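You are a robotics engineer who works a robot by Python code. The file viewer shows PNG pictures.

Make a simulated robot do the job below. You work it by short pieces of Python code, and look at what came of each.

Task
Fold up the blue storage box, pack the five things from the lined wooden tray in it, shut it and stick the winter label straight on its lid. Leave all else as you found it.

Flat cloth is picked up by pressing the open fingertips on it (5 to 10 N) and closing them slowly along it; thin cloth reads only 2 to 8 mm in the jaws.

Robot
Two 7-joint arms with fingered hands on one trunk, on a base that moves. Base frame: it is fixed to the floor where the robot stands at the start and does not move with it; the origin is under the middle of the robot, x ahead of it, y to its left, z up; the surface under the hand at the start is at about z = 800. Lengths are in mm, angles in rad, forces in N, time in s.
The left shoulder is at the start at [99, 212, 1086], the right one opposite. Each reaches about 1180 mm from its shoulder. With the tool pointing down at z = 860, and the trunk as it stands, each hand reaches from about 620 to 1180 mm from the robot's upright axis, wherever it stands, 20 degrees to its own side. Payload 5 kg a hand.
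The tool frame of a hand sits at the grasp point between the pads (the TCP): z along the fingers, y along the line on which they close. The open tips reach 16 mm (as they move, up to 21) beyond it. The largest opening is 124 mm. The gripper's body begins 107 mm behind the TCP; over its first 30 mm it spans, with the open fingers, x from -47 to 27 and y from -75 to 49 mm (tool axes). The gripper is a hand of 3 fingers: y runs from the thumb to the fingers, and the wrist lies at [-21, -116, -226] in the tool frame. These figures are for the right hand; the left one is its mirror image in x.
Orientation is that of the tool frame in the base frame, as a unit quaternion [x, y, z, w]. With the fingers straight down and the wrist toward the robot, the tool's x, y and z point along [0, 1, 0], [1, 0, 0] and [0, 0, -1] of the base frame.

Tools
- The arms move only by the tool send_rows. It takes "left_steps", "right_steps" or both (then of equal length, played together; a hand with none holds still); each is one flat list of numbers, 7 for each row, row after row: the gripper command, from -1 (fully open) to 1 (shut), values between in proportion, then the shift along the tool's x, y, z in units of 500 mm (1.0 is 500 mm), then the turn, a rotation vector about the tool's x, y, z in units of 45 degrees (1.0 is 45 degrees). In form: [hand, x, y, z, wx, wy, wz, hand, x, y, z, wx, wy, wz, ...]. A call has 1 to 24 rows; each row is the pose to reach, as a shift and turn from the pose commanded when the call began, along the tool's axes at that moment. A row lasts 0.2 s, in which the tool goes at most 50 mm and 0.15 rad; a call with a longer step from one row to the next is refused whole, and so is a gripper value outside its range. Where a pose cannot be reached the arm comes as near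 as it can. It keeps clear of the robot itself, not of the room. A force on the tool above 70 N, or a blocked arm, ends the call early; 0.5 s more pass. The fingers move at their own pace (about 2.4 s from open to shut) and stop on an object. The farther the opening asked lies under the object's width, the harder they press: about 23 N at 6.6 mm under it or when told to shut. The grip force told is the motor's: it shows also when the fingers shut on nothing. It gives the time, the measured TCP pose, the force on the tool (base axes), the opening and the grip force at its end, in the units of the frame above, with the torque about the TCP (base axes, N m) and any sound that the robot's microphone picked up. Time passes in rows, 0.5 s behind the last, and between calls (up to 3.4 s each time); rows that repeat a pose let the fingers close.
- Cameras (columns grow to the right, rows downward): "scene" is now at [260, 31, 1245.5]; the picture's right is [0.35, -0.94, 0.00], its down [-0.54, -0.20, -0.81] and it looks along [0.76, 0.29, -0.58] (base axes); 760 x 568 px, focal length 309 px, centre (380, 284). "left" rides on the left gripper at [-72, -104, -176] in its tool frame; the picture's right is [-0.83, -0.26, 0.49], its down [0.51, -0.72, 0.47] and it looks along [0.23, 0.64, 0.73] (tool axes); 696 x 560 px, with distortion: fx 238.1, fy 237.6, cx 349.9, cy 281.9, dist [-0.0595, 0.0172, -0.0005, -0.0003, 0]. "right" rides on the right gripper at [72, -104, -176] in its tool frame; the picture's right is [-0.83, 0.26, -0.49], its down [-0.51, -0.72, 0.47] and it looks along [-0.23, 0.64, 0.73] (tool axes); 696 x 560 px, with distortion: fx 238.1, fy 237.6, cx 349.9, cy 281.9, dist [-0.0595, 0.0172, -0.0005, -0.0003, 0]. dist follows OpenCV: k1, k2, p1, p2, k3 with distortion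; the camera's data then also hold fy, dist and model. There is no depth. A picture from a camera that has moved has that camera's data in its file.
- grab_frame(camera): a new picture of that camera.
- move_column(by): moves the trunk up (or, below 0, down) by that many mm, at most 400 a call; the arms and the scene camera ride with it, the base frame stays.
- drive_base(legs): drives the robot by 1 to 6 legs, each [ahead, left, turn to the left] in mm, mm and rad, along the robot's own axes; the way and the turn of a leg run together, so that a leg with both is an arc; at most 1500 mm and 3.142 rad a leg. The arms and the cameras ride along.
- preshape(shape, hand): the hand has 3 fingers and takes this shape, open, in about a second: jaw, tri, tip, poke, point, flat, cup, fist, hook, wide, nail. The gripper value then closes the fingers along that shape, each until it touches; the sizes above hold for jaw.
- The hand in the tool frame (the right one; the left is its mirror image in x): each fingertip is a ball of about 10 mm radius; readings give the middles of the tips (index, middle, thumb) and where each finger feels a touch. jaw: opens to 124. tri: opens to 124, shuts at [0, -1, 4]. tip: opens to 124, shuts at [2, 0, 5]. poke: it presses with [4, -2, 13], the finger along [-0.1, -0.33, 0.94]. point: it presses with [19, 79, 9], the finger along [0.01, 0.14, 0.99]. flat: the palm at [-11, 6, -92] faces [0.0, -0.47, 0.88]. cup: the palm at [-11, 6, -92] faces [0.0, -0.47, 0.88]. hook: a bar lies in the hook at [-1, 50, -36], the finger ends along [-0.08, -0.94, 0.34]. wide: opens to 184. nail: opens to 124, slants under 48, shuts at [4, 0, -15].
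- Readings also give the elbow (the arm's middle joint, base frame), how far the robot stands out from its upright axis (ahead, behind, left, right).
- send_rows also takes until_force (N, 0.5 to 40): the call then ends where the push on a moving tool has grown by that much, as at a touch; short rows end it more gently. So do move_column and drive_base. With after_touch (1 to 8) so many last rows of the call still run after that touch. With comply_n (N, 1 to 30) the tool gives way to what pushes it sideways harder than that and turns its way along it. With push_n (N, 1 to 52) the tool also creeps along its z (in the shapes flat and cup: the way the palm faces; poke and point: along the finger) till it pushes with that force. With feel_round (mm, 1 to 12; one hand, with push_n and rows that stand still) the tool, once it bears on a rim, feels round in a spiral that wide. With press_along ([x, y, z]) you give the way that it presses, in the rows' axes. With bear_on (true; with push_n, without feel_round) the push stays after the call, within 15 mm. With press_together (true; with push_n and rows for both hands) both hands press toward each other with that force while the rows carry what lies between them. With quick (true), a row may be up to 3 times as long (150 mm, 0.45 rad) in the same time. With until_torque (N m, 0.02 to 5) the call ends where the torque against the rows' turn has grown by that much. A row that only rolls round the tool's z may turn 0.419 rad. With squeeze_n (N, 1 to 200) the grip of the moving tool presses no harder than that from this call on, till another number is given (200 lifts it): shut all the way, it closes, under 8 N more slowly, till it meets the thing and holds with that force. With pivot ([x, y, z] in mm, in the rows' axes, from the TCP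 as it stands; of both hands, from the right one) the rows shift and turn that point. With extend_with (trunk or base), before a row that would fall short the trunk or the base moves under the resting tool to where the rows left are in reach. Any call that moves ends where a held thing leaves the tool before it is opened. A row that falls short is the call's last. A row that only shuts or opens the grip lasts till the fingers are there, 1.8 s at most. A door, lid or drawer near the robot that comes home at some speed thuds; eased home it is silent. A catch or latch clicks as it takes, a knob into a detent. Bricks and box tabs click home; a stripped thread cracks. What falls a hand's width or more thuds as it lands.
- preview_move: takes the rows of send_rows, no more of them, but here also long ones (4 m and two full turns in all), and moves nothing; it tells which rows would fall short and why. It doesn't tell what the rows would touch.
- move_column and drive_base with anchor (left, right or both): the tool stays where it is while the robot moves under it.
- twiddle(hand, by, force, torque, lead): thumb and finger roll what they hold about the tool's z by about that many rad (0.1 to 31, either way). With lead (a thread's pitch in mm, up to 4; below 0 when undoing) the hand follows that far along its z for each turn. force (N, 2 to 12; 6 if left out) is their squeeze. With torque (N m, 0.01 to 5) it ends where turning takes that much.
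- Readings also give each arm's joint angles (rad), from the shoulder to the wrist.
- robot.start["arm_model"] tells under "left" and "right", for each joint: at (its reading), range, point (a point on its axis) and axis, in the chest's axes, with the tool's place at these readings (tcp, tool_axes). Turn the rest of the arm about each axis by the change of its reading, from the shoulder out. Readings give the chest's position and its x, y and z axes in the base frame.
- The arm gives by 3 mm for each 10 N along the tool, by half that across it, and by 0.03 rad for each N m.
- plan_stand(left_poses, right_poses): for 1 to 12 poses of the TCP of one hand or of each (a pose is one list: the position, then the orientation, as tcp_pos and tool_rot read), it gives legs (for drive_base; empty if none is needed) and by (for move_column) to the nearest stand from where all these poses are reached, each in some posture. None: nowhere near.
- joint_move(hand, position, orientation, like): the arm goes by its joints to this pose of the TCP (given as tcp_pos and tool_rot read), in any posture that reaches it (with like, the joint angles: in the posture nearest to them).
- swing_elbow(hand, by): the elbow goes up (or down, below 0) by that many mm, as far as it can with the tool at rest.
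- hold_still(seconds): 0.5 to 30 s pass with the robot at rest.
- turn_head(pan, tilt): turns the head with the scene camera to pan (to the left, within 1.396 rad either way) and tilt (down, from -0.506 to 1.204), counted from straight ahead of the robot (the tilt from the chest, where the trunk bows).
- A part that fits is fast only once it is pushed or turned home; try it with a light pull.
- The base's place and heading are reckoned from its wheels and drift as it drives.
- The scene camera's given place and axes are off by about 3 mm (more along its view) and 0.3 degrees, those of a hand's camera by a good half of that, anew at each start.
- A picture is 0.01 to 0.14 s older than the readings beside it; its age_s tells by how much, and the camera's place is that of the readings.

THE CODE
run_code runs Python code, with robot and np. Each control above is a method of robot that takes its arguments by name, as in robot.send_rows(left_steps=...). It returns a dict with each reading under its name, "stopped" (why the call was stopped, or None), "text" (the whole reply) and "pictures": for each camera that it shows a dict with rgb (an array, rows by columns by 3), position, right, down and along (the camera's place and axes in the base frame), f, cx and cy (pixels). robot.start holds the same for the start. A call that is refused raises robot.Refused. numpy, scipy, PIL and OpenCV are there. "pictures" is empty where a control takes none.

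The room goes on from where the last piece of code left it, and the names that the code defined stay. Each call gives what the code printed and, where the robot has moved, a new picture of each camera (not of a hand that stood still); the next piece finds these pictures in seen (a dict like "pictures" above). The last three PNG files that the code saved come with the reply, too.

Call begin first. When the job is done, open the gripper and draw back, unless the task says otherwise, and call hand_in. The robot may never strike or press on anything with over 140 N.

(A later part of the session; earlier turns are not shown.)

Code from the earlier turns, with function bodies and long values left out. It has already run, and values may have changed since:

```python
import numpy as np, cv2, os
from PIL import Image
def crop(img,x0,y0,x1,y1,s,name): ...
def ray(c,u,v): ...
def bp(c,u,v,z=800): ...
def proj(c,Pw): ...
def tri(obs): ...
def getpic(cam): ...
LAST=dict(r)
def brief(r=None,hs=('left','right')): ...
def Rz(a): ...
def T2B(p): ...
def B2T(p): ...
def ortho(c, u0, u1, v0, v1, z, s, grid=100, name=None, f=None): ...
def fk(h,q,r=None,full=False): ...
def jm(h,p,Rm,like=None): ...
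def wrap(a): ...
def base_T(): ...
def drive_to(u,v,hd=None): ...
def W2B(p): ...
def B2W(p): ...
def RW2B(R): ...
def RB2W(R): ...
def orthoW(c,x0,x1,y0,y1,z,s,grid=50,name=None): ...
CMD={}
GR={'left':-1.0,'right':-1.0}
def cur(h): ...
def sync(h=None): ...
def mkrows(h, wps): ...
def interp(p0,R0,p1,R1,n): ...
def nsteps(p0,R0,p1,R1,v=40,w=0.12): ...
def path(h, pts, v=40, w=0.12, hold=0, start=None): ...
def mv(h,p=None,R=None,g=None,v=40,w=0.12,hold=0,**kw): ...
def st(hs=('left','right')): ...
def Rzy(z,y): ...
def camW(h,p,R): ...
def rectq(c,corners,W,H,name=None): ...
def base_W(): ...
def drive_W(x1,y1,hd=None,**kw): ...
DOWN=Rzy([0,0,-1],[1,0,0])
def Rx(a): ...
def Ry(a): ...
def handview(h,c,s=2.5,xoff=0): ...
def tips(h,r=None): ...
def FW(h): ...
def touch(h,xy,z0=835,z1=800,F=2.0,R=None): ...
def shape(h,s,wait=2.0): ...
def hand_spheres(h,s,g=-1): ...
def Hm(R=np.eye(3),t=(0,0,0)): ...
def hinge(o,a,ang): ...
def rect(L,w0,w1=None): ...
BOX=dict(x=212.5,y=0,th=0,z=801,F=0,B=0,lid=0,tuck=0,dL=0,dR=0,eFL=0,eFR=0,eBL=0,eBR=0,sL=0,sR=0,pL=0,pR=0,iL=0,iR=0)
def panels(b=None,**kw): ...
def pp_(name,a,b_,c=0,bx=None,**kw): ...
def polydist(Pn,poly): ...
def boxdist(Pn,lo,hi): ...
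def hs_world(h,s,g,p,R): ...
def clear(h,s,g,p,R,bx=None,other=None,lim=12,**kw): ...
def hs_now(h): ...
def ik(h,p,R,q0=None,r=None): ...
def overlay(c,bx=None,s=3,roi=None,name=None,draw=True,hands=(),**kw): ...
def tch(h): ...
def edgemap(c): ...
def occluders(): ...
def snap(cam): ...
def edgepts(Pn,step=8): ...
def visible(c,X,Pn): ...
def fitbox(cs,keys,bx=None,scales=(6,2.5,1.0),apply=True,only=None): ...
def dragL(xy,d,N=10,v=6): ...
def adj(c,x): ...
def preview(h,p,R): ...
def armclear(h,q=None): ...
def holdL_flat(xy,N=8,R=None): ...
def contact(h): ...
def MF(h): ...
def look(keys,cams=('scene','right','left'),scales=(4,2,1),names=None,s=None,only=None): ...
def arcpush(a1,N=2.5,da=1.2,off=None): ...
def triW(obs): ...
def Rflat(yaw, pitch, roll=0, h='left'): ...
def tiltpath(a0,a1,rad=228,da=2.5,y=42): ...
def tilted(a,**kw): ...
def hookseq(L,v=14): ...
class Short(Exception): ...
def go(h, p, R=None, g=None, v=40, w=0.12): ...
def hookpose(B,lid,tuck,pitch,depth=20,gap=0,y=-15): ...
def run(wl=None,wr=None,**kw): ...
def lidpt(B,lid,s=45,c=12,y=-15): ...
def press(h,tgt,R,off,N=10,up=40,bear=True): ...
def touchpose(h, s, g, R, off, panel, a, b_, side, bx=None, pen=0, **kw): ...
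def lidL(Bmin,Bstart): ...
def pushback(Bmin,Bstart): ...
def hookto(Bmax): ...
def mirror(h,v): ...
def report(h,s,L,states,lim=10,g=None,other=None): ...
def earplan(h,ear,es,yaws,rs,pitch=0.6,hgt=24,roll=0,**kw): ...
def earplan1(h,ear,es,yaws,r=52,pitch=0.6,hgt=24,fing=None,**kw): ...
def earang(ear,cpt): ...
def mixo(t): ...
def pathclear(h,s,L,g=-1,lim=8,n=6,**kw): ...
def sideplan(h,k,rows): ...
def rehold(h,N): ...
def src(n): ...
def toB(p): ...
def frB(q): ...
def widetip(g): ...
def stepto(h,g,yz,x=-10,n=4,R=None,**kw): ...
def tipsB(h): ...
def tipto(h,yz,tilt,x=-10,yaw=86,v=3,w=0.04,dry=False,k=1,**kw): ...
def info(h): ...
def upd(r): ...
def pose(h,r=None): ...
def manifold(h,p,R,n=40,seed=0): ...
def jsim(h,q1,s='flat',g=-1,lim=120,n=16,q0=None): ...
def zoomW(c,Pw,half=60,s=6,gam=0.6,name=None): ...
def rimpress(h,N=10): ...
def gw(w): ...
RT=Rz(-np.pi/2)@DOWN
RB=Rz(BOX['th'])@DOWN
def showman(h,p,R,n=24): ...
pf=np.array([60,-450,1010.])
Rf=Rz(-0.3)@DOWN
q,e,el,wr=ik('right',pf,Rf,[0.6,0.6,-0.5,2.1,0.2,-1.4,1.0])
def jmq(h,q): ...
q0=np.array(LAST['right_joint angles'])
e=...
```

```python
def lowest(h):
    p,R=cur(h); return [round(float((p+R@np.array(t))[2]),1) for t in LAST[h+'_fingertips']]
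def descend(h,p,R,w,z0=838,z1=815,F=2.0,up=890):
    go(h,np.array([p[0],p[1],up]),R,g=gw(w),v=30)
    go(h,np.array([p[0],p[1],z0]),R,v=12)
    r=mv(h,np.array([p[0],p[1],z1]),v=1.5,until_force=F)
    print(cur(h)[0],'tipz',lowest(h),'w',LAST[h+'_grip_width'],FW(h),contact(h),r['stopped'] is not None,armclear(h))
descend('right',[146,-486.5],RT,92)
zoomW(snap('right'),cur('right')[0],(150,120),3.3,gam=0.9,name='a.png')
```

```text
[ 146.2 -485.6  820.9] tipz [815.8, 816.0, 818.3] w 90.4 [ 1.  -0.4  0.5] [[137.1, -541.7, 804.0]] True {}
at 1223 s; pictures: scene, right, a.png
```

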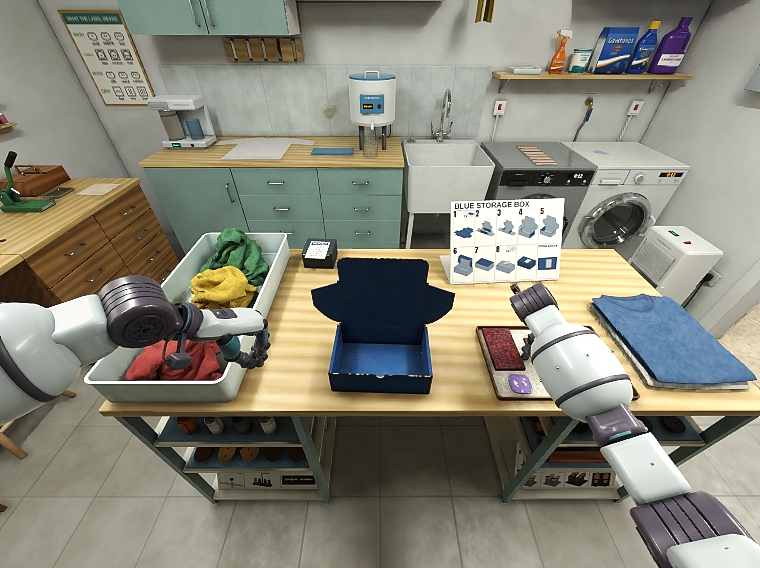

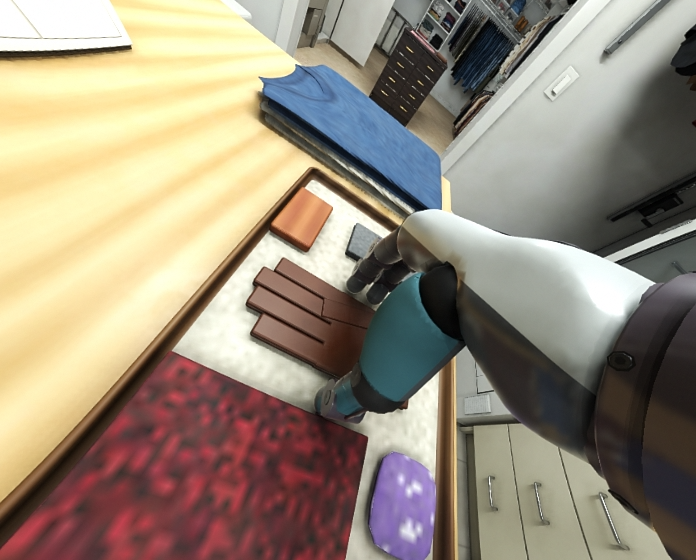

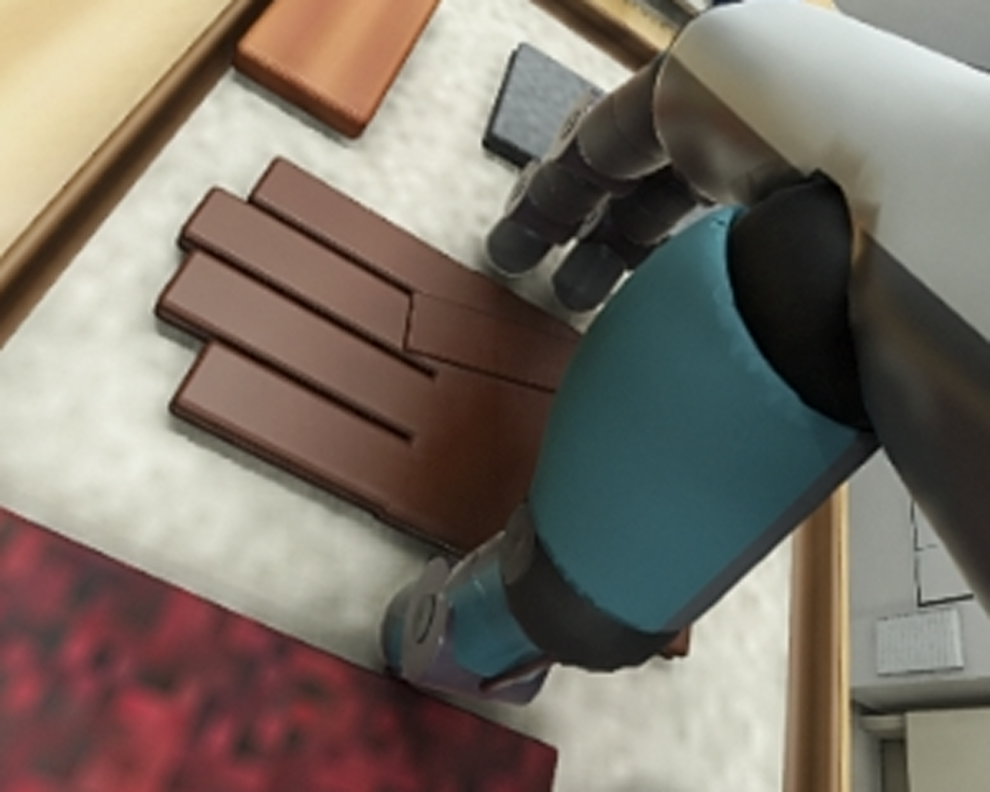

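```python
def grab(h,N=9,dz=0.5,n=9):
    sync(h); p,R=CMD[h]
    mv(h,p+[0,0,dz],g=1,hold=n,squeeze_n=N)
    print('w',LAST[h+'_grip_width'],'gf',LAST[h+'_grip_force'],FW(h),'touch',LAST.get(h+'_touch'),contact(h))
grab('right')
p,R=CMD['right']; mv('right',p+[0,0,25],v=4,hold=3)
print('w',LAST['right_grip_width'],'gf',LAST['right_grip_force'],FW('right'),LAST.get('right_touch'))
zoomW(snap('right'),cur('right')[0],(150,120),3.3,gam=0.9,name='a.png'); zoomW(snap('left'),cur('right')[0],(60,45),7,gam=0.9,name='b.png')
```

```text
w 73.8 gf 8.6 [ 0.6 -0.2  0.3] touch [[8.6, 38.5, 5.0], [-15.0, 40.0, 7.3], [0.2, -38.7, 5.4]] [[154.8, -522.6, 816.4], [131.2, -524.1, 814.0], [146.3, -445.4, 816.1]]
w 72.3 gf 9.1 [-0.8 -0.8 -0.5] [[8.7, 39.0, 5.2], [-14.5, 39.2, 5.2], [0.3, -39.2, 5.3]]
at 1228 s; pictures: scene, right, a.png, b.png
```

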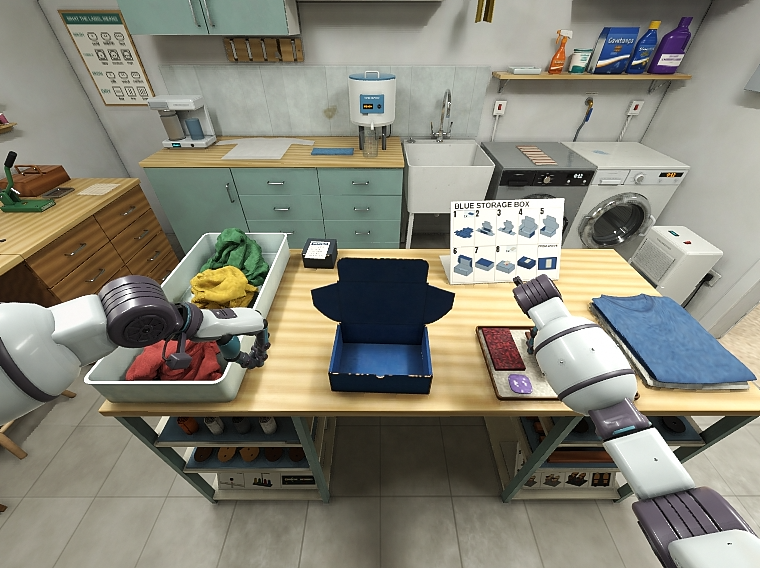

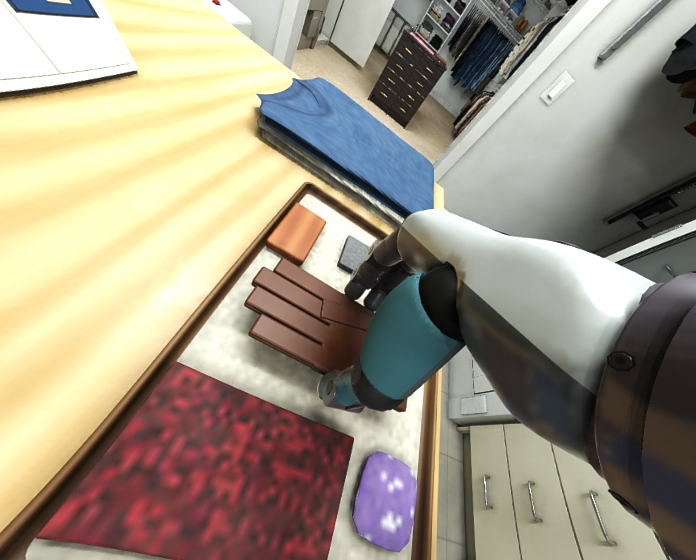

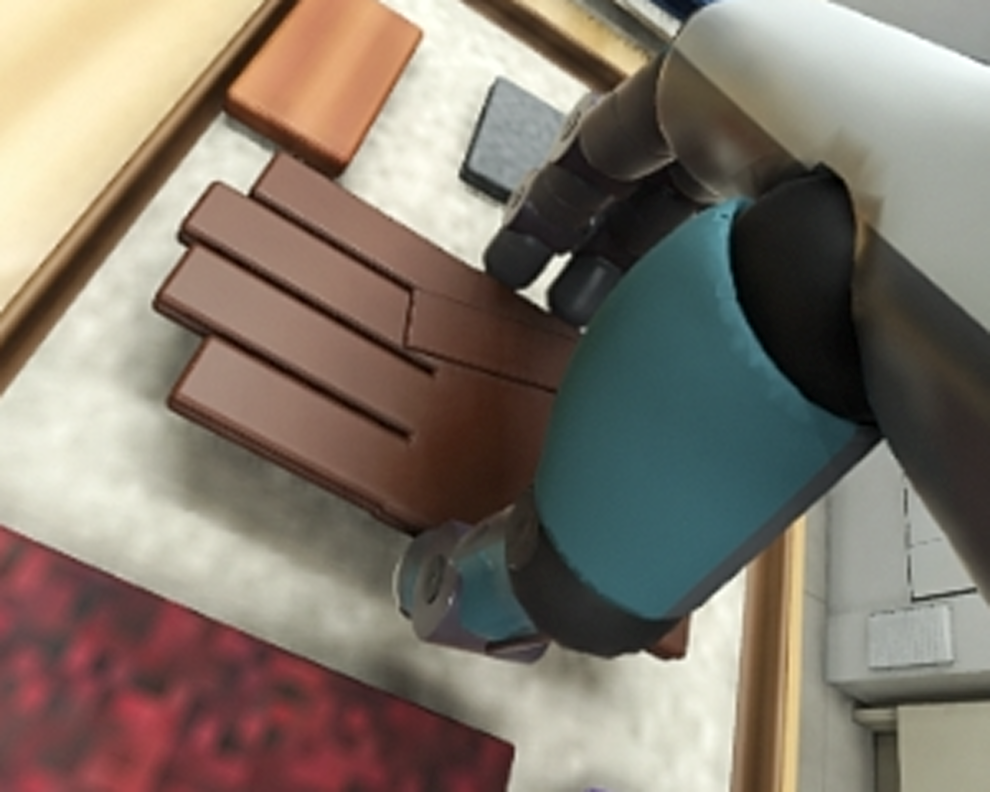

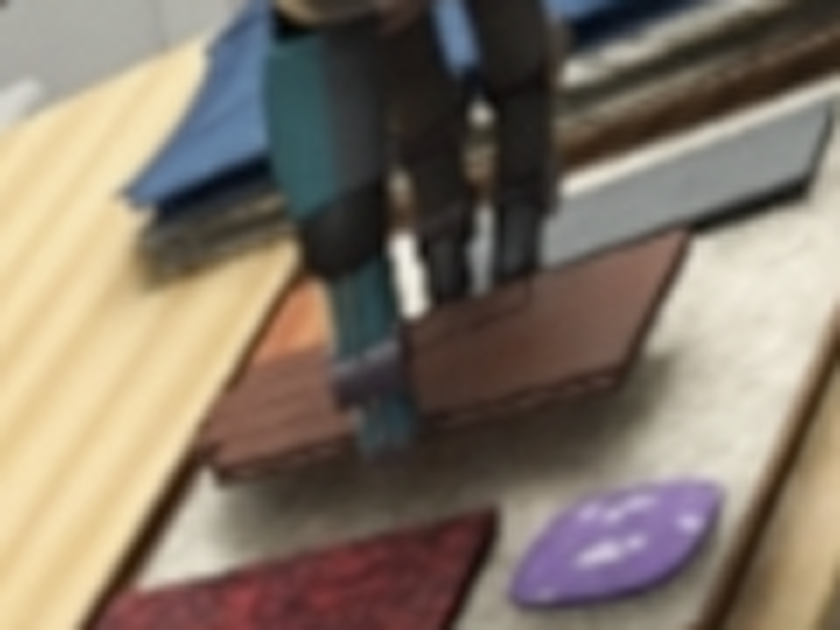

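```python
def carry(xy,w,zlift=935,yaw=0):
    sync('right'); p,R=CMD['right']; RB=Rz(BOX['th']+yaw)@DOWN
    a=frB([-35,xy[1],zlift-801]); b=frB([xy[0],xy[1],zlift-801-10])
    L=[(np.array([p[0],p[1],zlift]),R),(np.array([100,-330,zlift]),RB),(a,RB),(b,RB)]
    print(pathclear('right','jaw',[CMD['right']]+L,g=gw(w),lim=15))
    run(wr=path('right',L[:1],v=12)+path('right',L[1:],v=20,w=0.08,hold=2,start=(L[0][0],R,GR['right'])))
    go('right',b,RB)
    print('w',LAST['right_grip_width'],LAST.get('right_touch'),toB(cur('right')[0]))
def lower(xy,z0,z1,F=2.0):
    r=mv('right',frB([xy[0],xy[1],z0]),v=7,until_force=3.0,hold=1)
    if r['stopped']: print('EARLY',toB(cur('right')[0]),FW('right'),LAST.get('right_touch')); return False
    r=mv('right',frB([xy[0],xy[1],z1]),v=1.5,until_force=F)
    print(toB(cur('right')[0]),FW('right'),LAST.get('right_touch'),r['stopped'] is not None); return True
carry((-5,-6),76)
lower((-5,-6),32,10)
cs=look([],cams=('scene','right','left'))
```

```text
{'lid': (5.1, 'mid1')}
w 72.6 [[8.8, 38.4, 6.1], [-15.3, 39.2, 4.7], [-0.2, -39.2, 6.1]] [ -4.   -5.4 125.1]
[-6.6 -6.  18.4] [-0.2 -0.6  0.8] [[8.8, 38.9, 5.2], [-15.3, 39.3, 4.8], [-0.5, -39.1, 5.6]] True
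at 1245 s; pictures: scene, right, a.png, b.png, c.png
```

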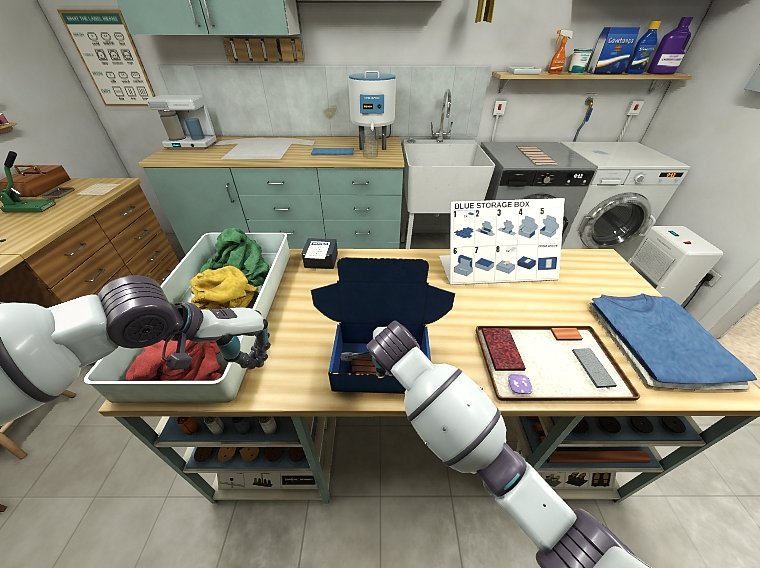

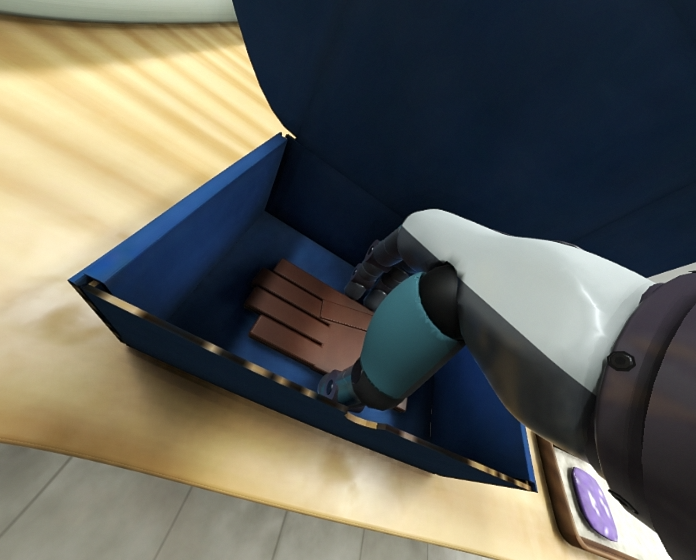

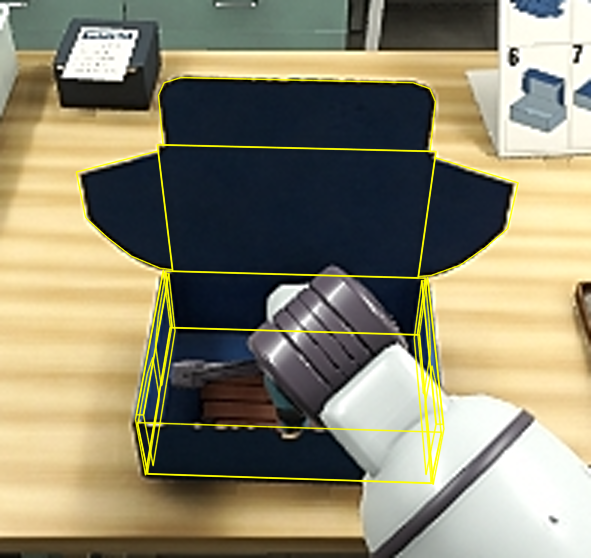

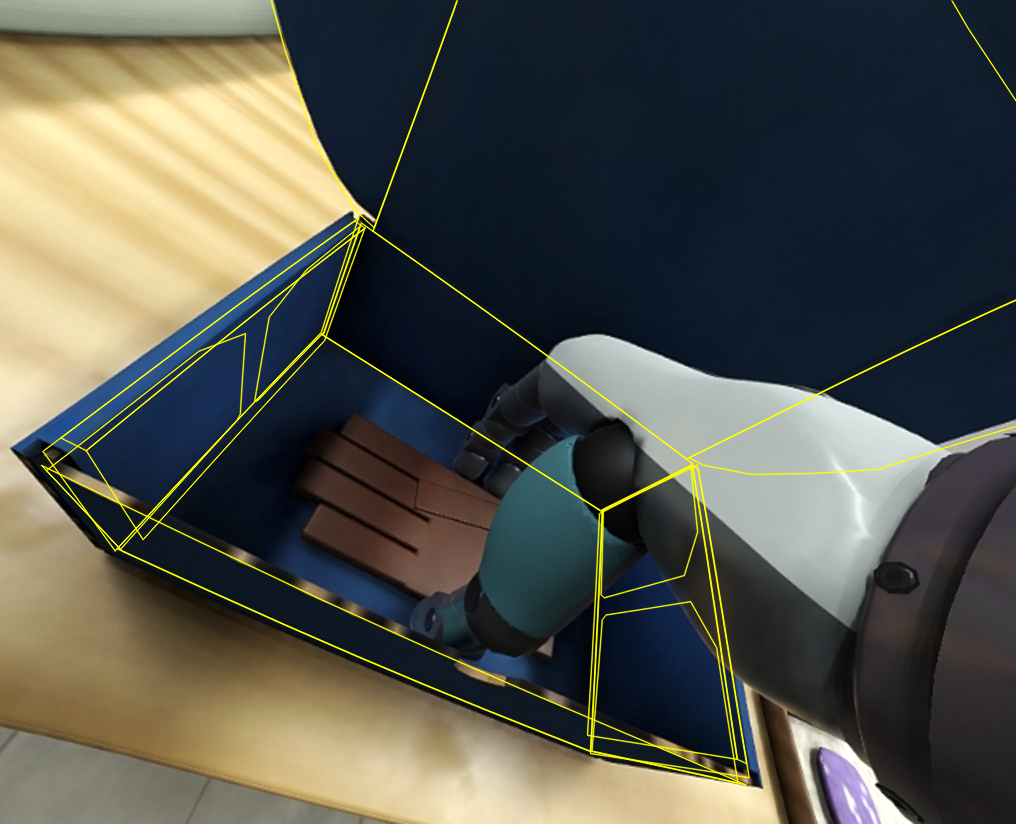

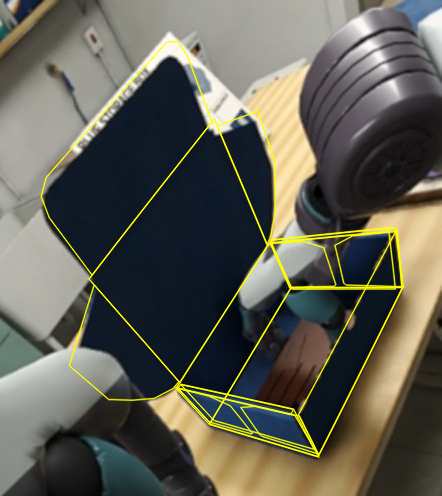

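```python
def release(w,up=125):
    sync('right'); p,R=CMD['right']
    mv('right',p+[0,0,0.5],g=gw(w),hold=6); print('open',LAST['right_grip_width'],LAST.get('right_touch'),FW('right'))
    mv('right',p+[0,0,20],v=4,until_force=3)
    q=toB(p); mv('right',frB([q[0]-2,q[1],up]),v=10,hold=1)
    run(wr=path('right',[(frB([-40,q[1],up+10]),None),(np.array([100,-330,935.]),None)],v=25,hold=1))
release(85)
c=snap('scene'); im,_=overlay(c,s=5,roi=(310,315,450,405),draw=False); Image.fromarray((255*(im/255.)**0.7).astype(np.uint8)).save('b.png')
descend('right',[178,-326-64.5],RT,110,z0=845,z1=822,F=1.5,up=900)
zoomW(snap('right'),cur('right')[0]+[0,40,0],(170,130),3,gam=0.9,name='a.png')
```

```text
open 85.3 None [ 0.7 -0.2  0.8]
[ 176.4 -389.5  829.3] tipz [824.0, 823.4, 825.6] w 110.4 [-0.4 -0.1  0.1] [[182.4, -313.5, 817.0]] True {}
at 1263 s; pictures: scene, right, b.png, a.png
```

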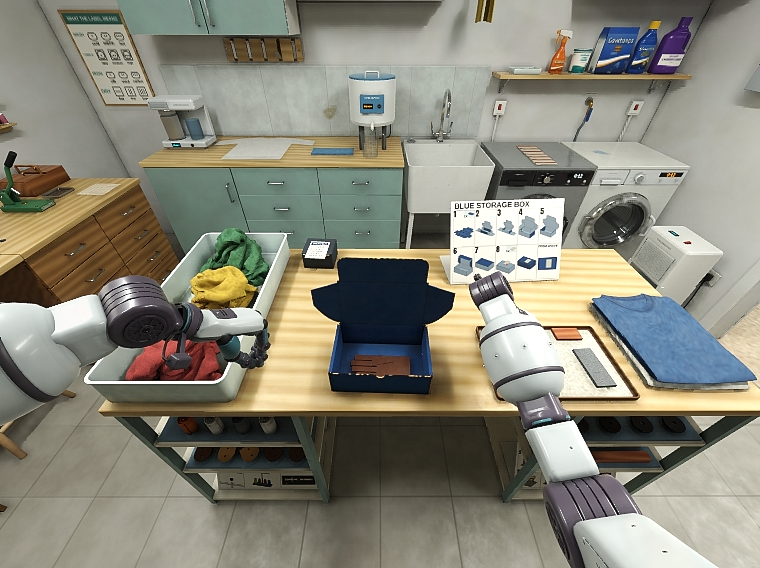

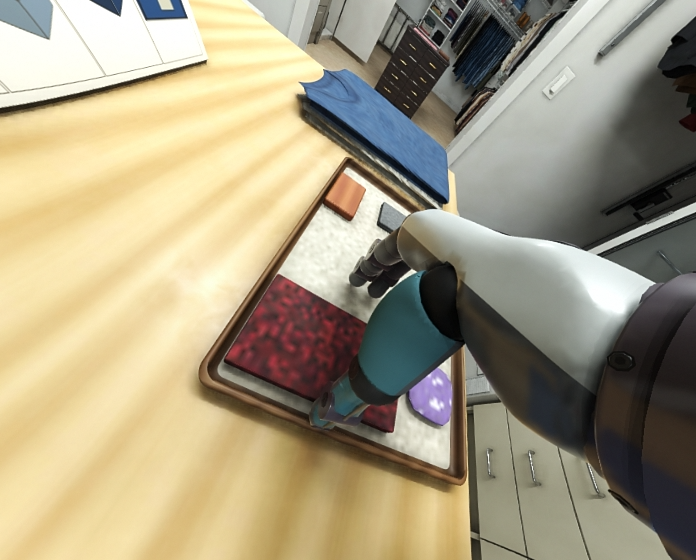

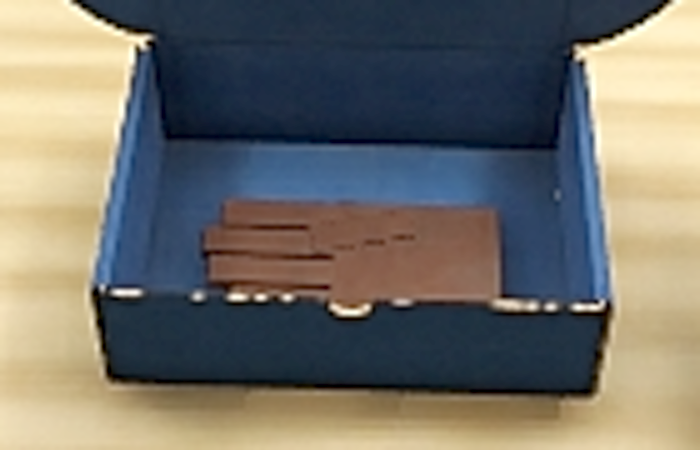

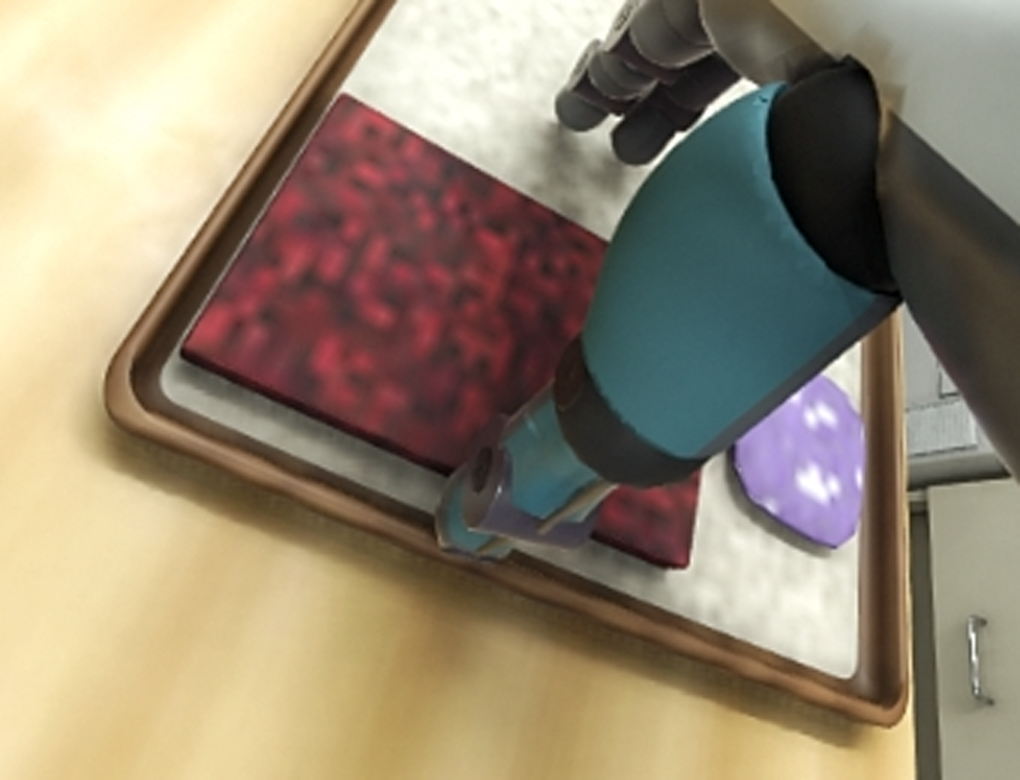

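```python
sync('right'); p,R=CMD['right']
for d in ([0,-5,-2],[-1,-12,-5],[-2,-22,-7]):
    r=mv('right',p+d,v=1.2,until_force=5,hold=1); print(cur('right')[0],lowest('right'),FW('right'),contact('right'),r['stopped'] is not None)
    if r['stopped']: break
zoomW(snap('right'),cur('right')[0]+[0,40,0],(170,130),3,gam=0.9,name='a.png')
```

```text
[ 176.1 -396.   828.3] [822.8, 822.3, 824.8] [0.9 0.7 1.5] [[176.1, -332.6, 815.5]] False
[ 176.4 -400.1  826.6] [820.8, 820.2, 824.5] [-0.   2.4  4.3] [[176.3, -335.3, 815.6]] False
[ 174.1 -412.2  827.4] [821.6, 821.0, 825.2] [0.3 3.1 5.8] [[174.3, -349.0, 817.1]] False
at 1269 s; pictures: scene, right, a.png
```

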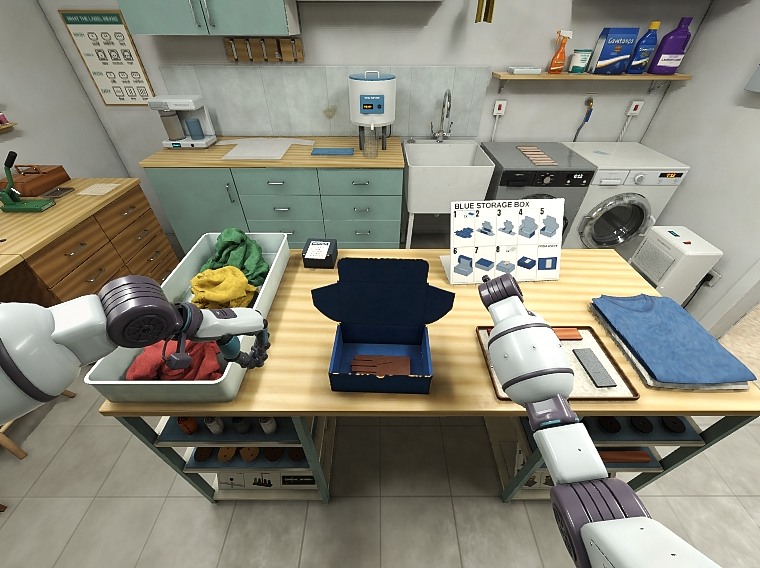

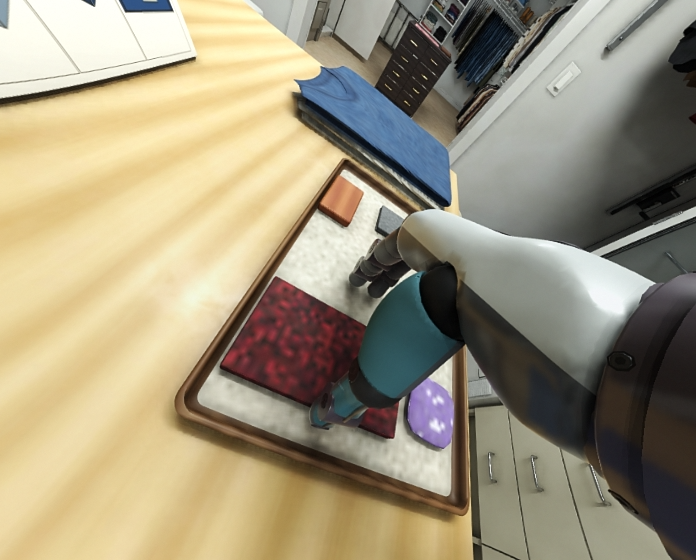

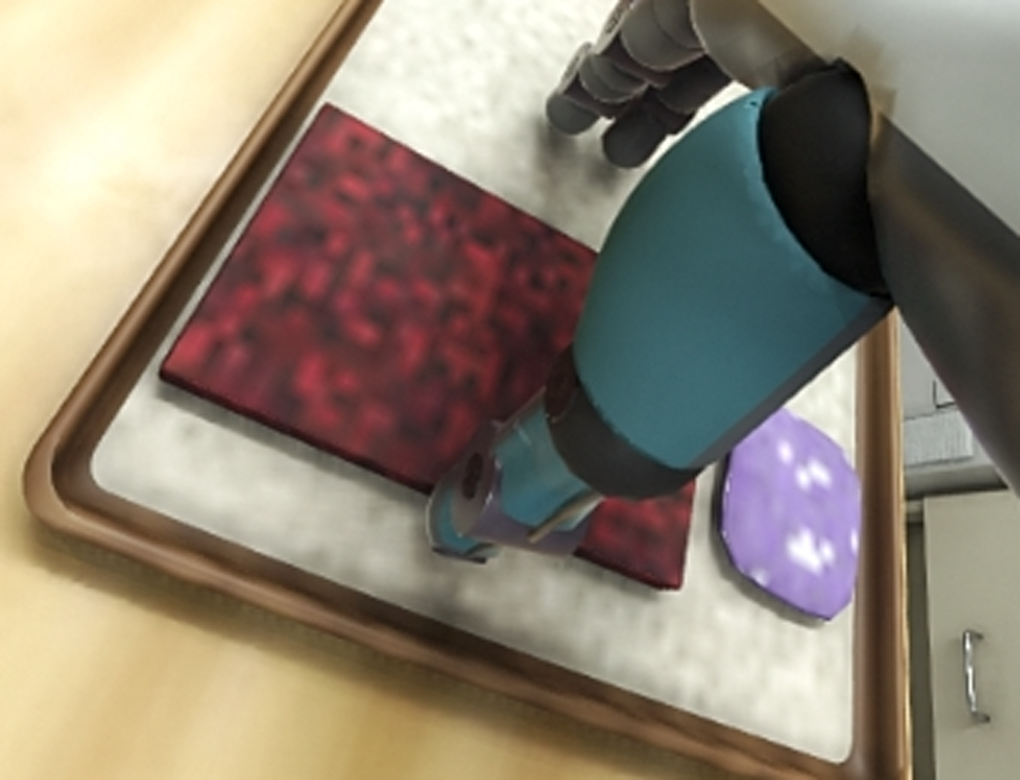

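```python
sync('right'); p,R=CMD['right']
mv('right',p+[0,0,12],v=3); go('right',np.array([110,-450,930.]),Rz(-1.2)@DOWN,v=20)
c=snap('right'); print(B2W(c['position'])); orthoW(c,0,280,-680,-290,819,2.6,grid=20,name='a.png');
```

```text
[ 141.1 -327.7 1107.7]
at 1272 s; pictures: scene, right, a.png
```

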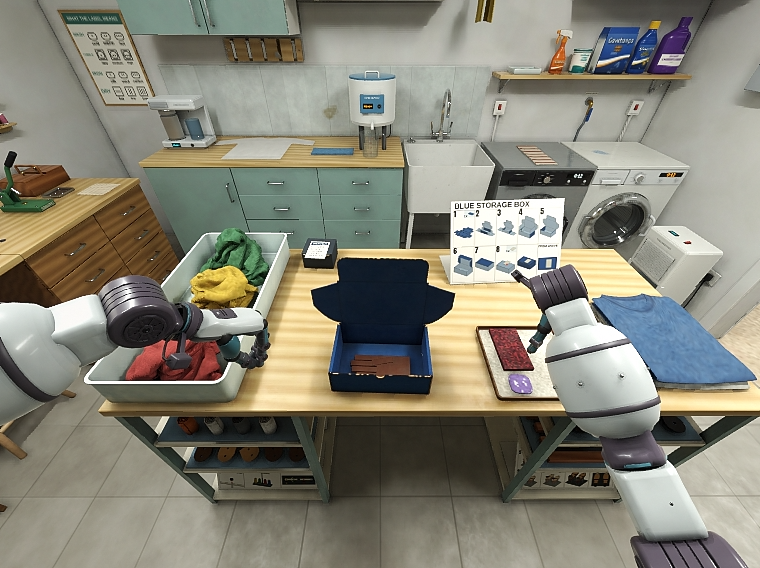

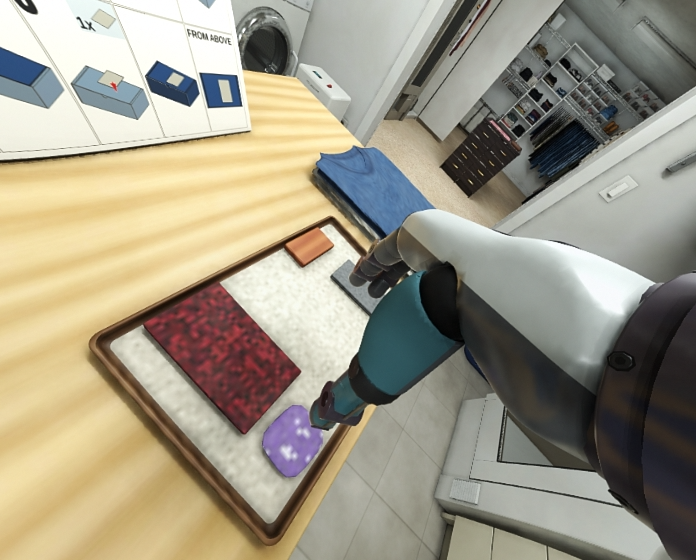

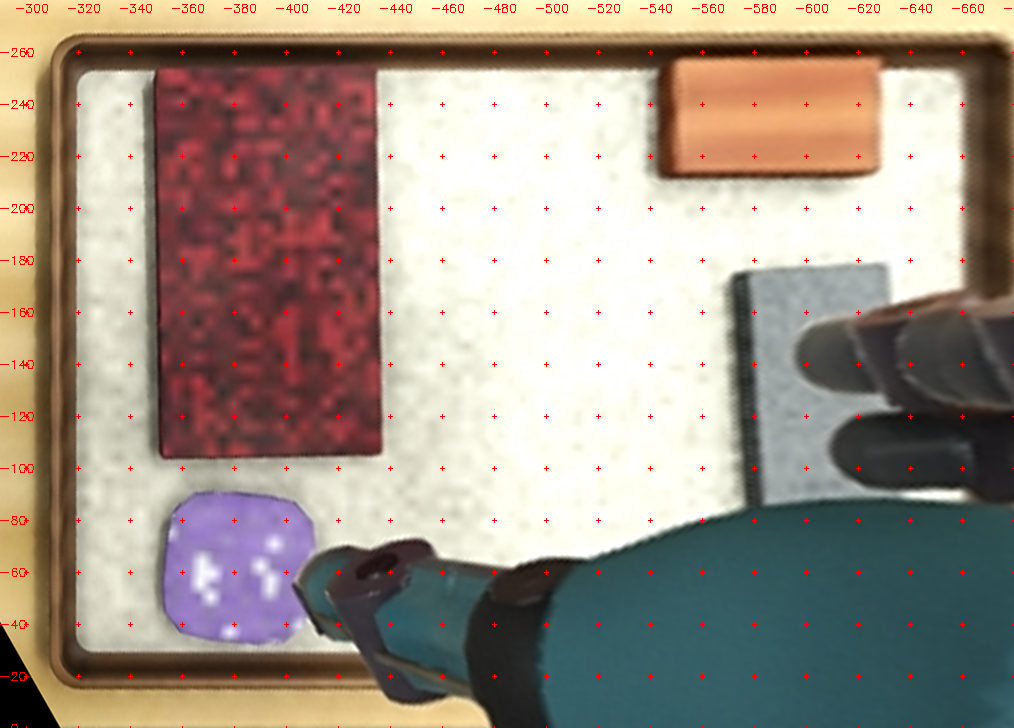

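```python
descend('right',[179,-393],Rz(0.014)@RT,97)
if cur('right')[0][2]<824:
    grab('right')
    p,R=CMD['right']; mv('right',p+[-4,0,25],v=4,hold=3)
    print('w',LAST['right_grip_width'],'gf',LAST['right_grip_force'],FW('right'),LAST.get('right_touch'))
zoomW(snap('left'),cur('right')[0],(70,50),7,gam=0.9,name='b.png');
```

```text
[ 178.5 -393.6  821.6] tipz [815.8, 816.0, 818.1] w 98.7 [-0.3 -0.4  0.1] [[169.6, -453.4, 805.2]] True {}
w 74.6 gf 8.8 [-0.6 -0.5  0.7] touch [[8.0, 38.2, 4.9], [-14.2, 40.3, 8.7], [-0.5, -39.5, 5.1]] [[187.0, -431.7, 816.9], [164.8, -434.2, 813.0], [177.3, -354.2, 816.9]]
w 74.5 gf 8.7 [-1.3  0.2 -0.5] [[7.4, 37.6, 5.2], [-15.5, 37.3, 4.7], [-0.1, -40.2, 5.1]]
at 1284 s; pictures: scene, right, b.png
```

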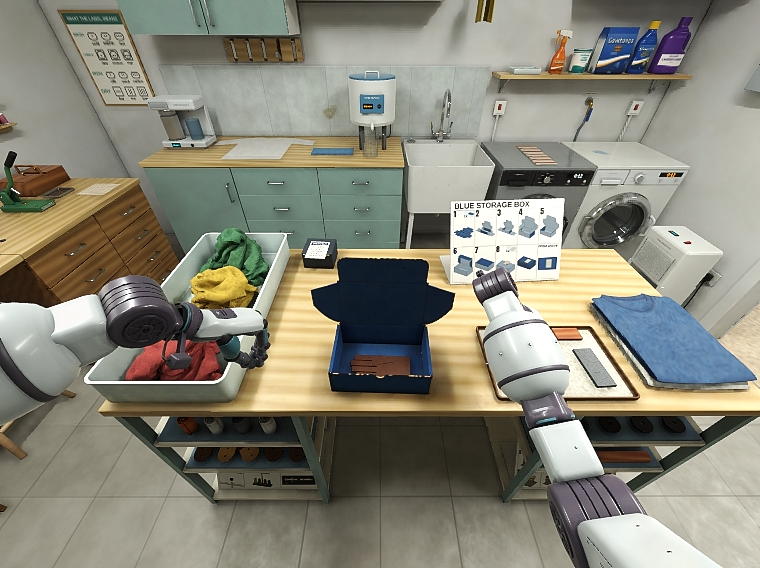

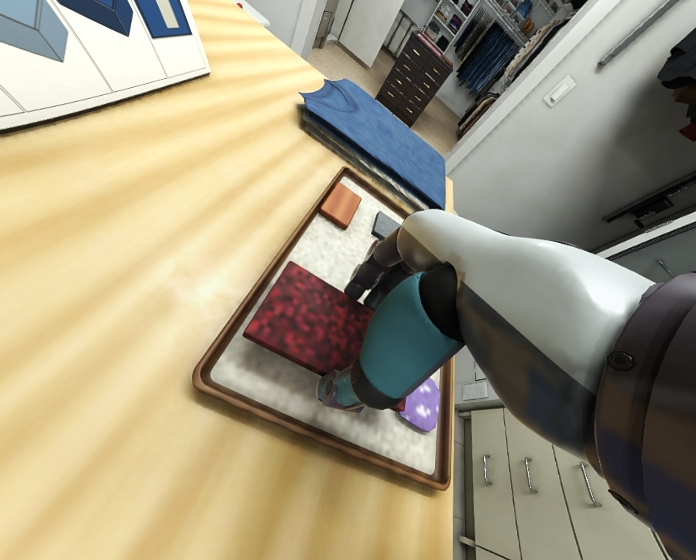

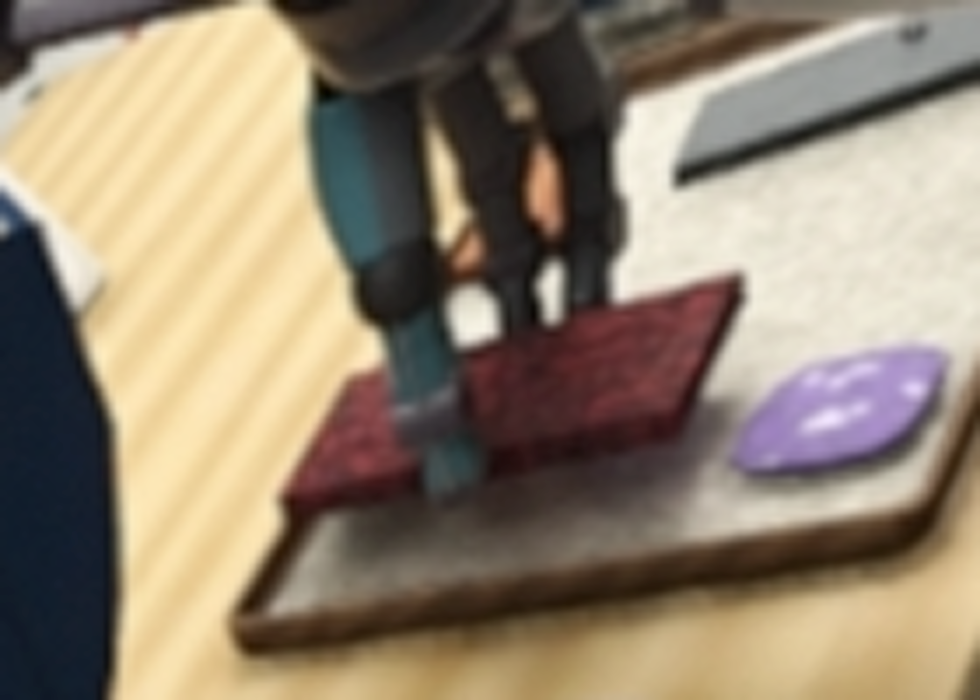

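```python
carry((-6,0),78)
ok=lower((-6,0),44,18)
if ok: release(93)
cs=look(['x','y','th'],cams=('scene',),scales=(2,1))
im,_=overlay(cs['scene'],s=6,roi=(310,315,450,405),draw=False); Image.fromarray((255*(im/255.)**0.7).astype(np.uint8)).save('a.png')
```

```text
{'lid': (5.7, 'mid1')}
Traceback (most recent call last):
  File "code144", line 1, in <module>
    carry((-6,0),78)
    ~~~~~^^^^^^^^^^^
  File "code139", line 6, in carry
    run(wr=path('right',L[:1],v=12)+path('right',L[1:],v=20,w=0.08,hold=2,start=(L[0][0],R,GR['right'])))
    ~~~^^^^^^^^^^^^^^^^^^^^^^^^^^^^^^^^^^^^^^^^^^^^^^^^^^^^^^^^^^^^^^^^^^^^^^^^^^^^^^^^^^^^^^^^^^^^^^^^^^
  File "code51", line 21, in run
    if 'changed by as much as was asked' not in r['stopped']: raise Short(r['stopped'])
                                                              ^^^^^^^^^^^^^^^^^^^^^^^^^
Short: stopped in row 9 (right hand): the held thing left the tool; the commanded pose is now the measured one
at 1286 s; pictures: scene, right
```

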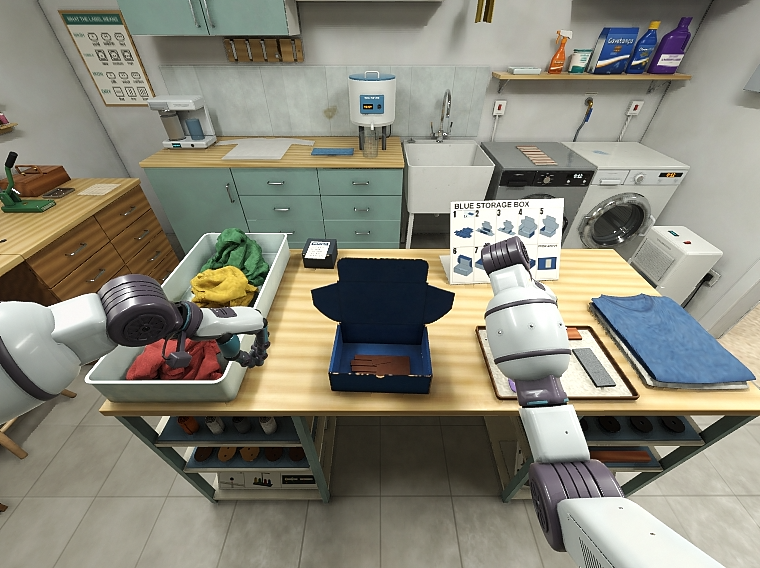

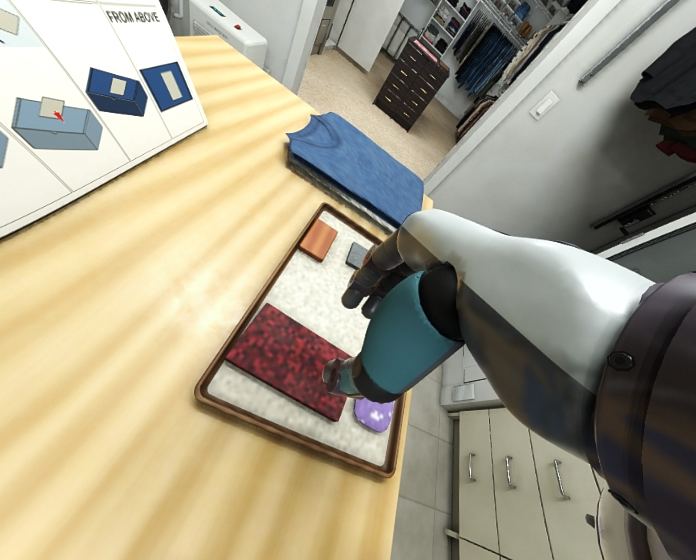

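```python
print(LAST['text'][-300:]); st(['right'])
mv('right',g=gw(100),hold=5)
go('right',np.array([110,-450,930.]),Rz(-1.2)@DOWN,v=20)
c=snap('right'); orthoW(c,0,280,-680,-290,819,2.6,grid=20,name='a.png');
```

```text
[787.0, 260.0, 752.0, 466.0]
chest position: [1664.1, 793.9, 1375.1]
chest axes: [[-0.9371, -0.3147, -0.1509], [0.3183, -0.948, 0.0005], [-0.1433, -0.0475, 0.9885]]
head pan, tilt: [0.002, 0.698]
stopped in row 9 (right hand): the held thing left the tool; the commanded pose is now the measured one
right: p=[ 174.3 -393.1  926.6] err=0.0/0.000 z=[-0.0, 0.01, -1.0] y=[0.02, -1.0, -0.01] F=[-0.7  0.2  0. ] w=46.1 gf=0.0 jaw elb=[-253.5 -313.6  980.2]
['stopped in row 9 (right hand): the held thing left the tool; the commanded pose is now the measured one']
at 1293 s; pictures: scene, right, a.png
```

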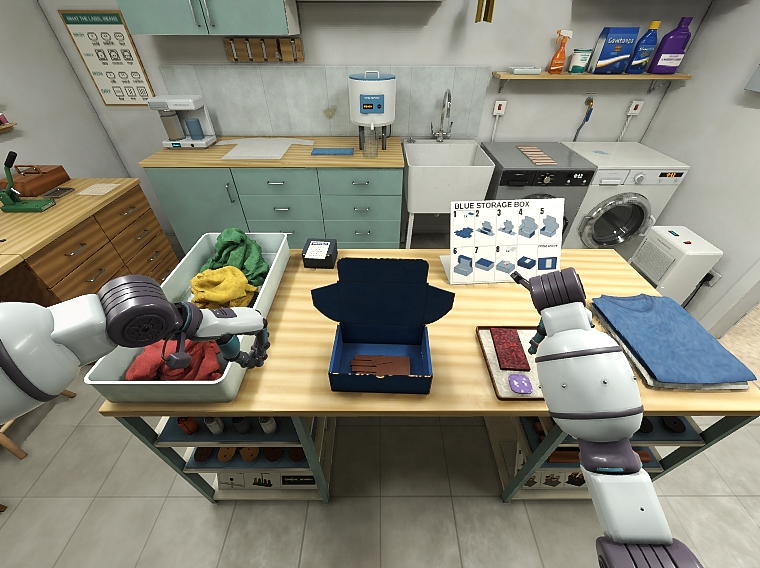

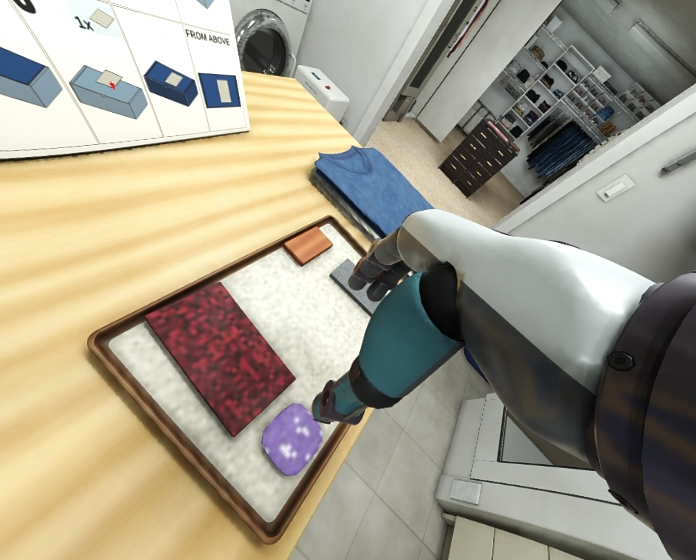

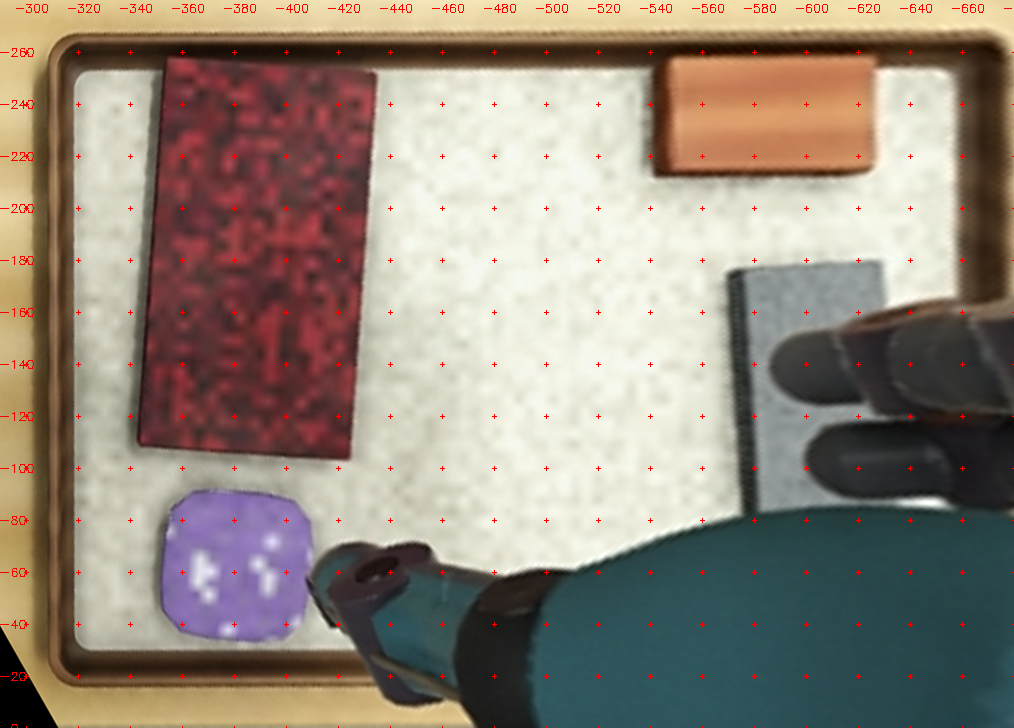

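```python
RS=Rz(-0.07)@Rx(-0.026)@RT
descend('right',[181,-390],RS,95)
def grab2(h,N=5,push=3,n=14):
    sync(h); R=CMD[h][1]; pa=[float(x) for x in R.T@[0,0,-1]]
    mv(h,hold=4,push_n=push,press_along=pa); print('tipz',lowest(h),FW(h),contact(h))
    mv(h,g=1,hold=n,squeeze_n=N,push_n=push,press_along=pa)
    print('w',LAST[h+'_grip_width'],'gf',LAST[h+'_grip_force'],FW(h),'tipz',lowest(h),'touch',LAST.get(h+'_touch'),contact(h))
def testhold(h,d=[-3,0,9],T=6):
    sync(h); p,R=CMD[h]; mv(h,p+d,v=2,hold=3); c0=snap(h)
    print('w',LAST[h+'_grip_width'],'gf',LAST[h+'_grip_force'],FW(h),LAST.get(h+'_touch'))
    upd(robot.hold_still(seconds=T)); c1=snap(h)
    print('w',LAST[h+'_grip_width'],'gf',LAST[h+'_grip_force'],FW(h),LAST.get(h+'_touch'))
    a,b=[cv2.resize(c['rgb'][230:450,220:440],None,fx=3,fy=3,interpolation=cv2.INTER_CUBIC) for c in (c0,c1)]
    Image.fromarray(np.hstack([a,b])).save('a.png')
if cur('right')[0][2]<824:
    grab2('right'); testhold('right')
zoomW(snap('left'),cur('right')[0],(70,50),7,gam=0.9,name='b.png');
```

```text
[ 179.3 -390.2  821.3] tipz [818.4, 817.5, 816.5] w 93.6 [ 0.1 -0.3 -0.1] None True {}
tipz [817.7, 816.8, 816.4] [0.  0.4 1.7] [[189.5, -326.3, 805.3]]
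w 78.1 gf 5.5 [-1.  -0.3  2.6] tipz [817.9, 818.1, 816.9] touch [[8.3, 39.0, 5.2], [-14.5, 39.5, 5.3], [1.2, -48.6, 9.0]] [[184.4, -429.6, 817.0], [161.6, -428.5, 816.8], [183.4, -341.8, 811.5]]
w 77.6 gf 5.1 [-0.8  0.6 -1. ] [[7.7, 39.0, 5.1], [-14.5, 39.0, 4.8], [0.0, -40.8, 3.3]]
w 77.4 gf 4.2 [-0.6 -0.6  0. ] [[8.1, 38.1, 5.1], [-14.5, 38.8, 5.0], [-0.3, -40.1, 4.0]]
at 1314 s; pictures: scene, right, a.png, b.png
```

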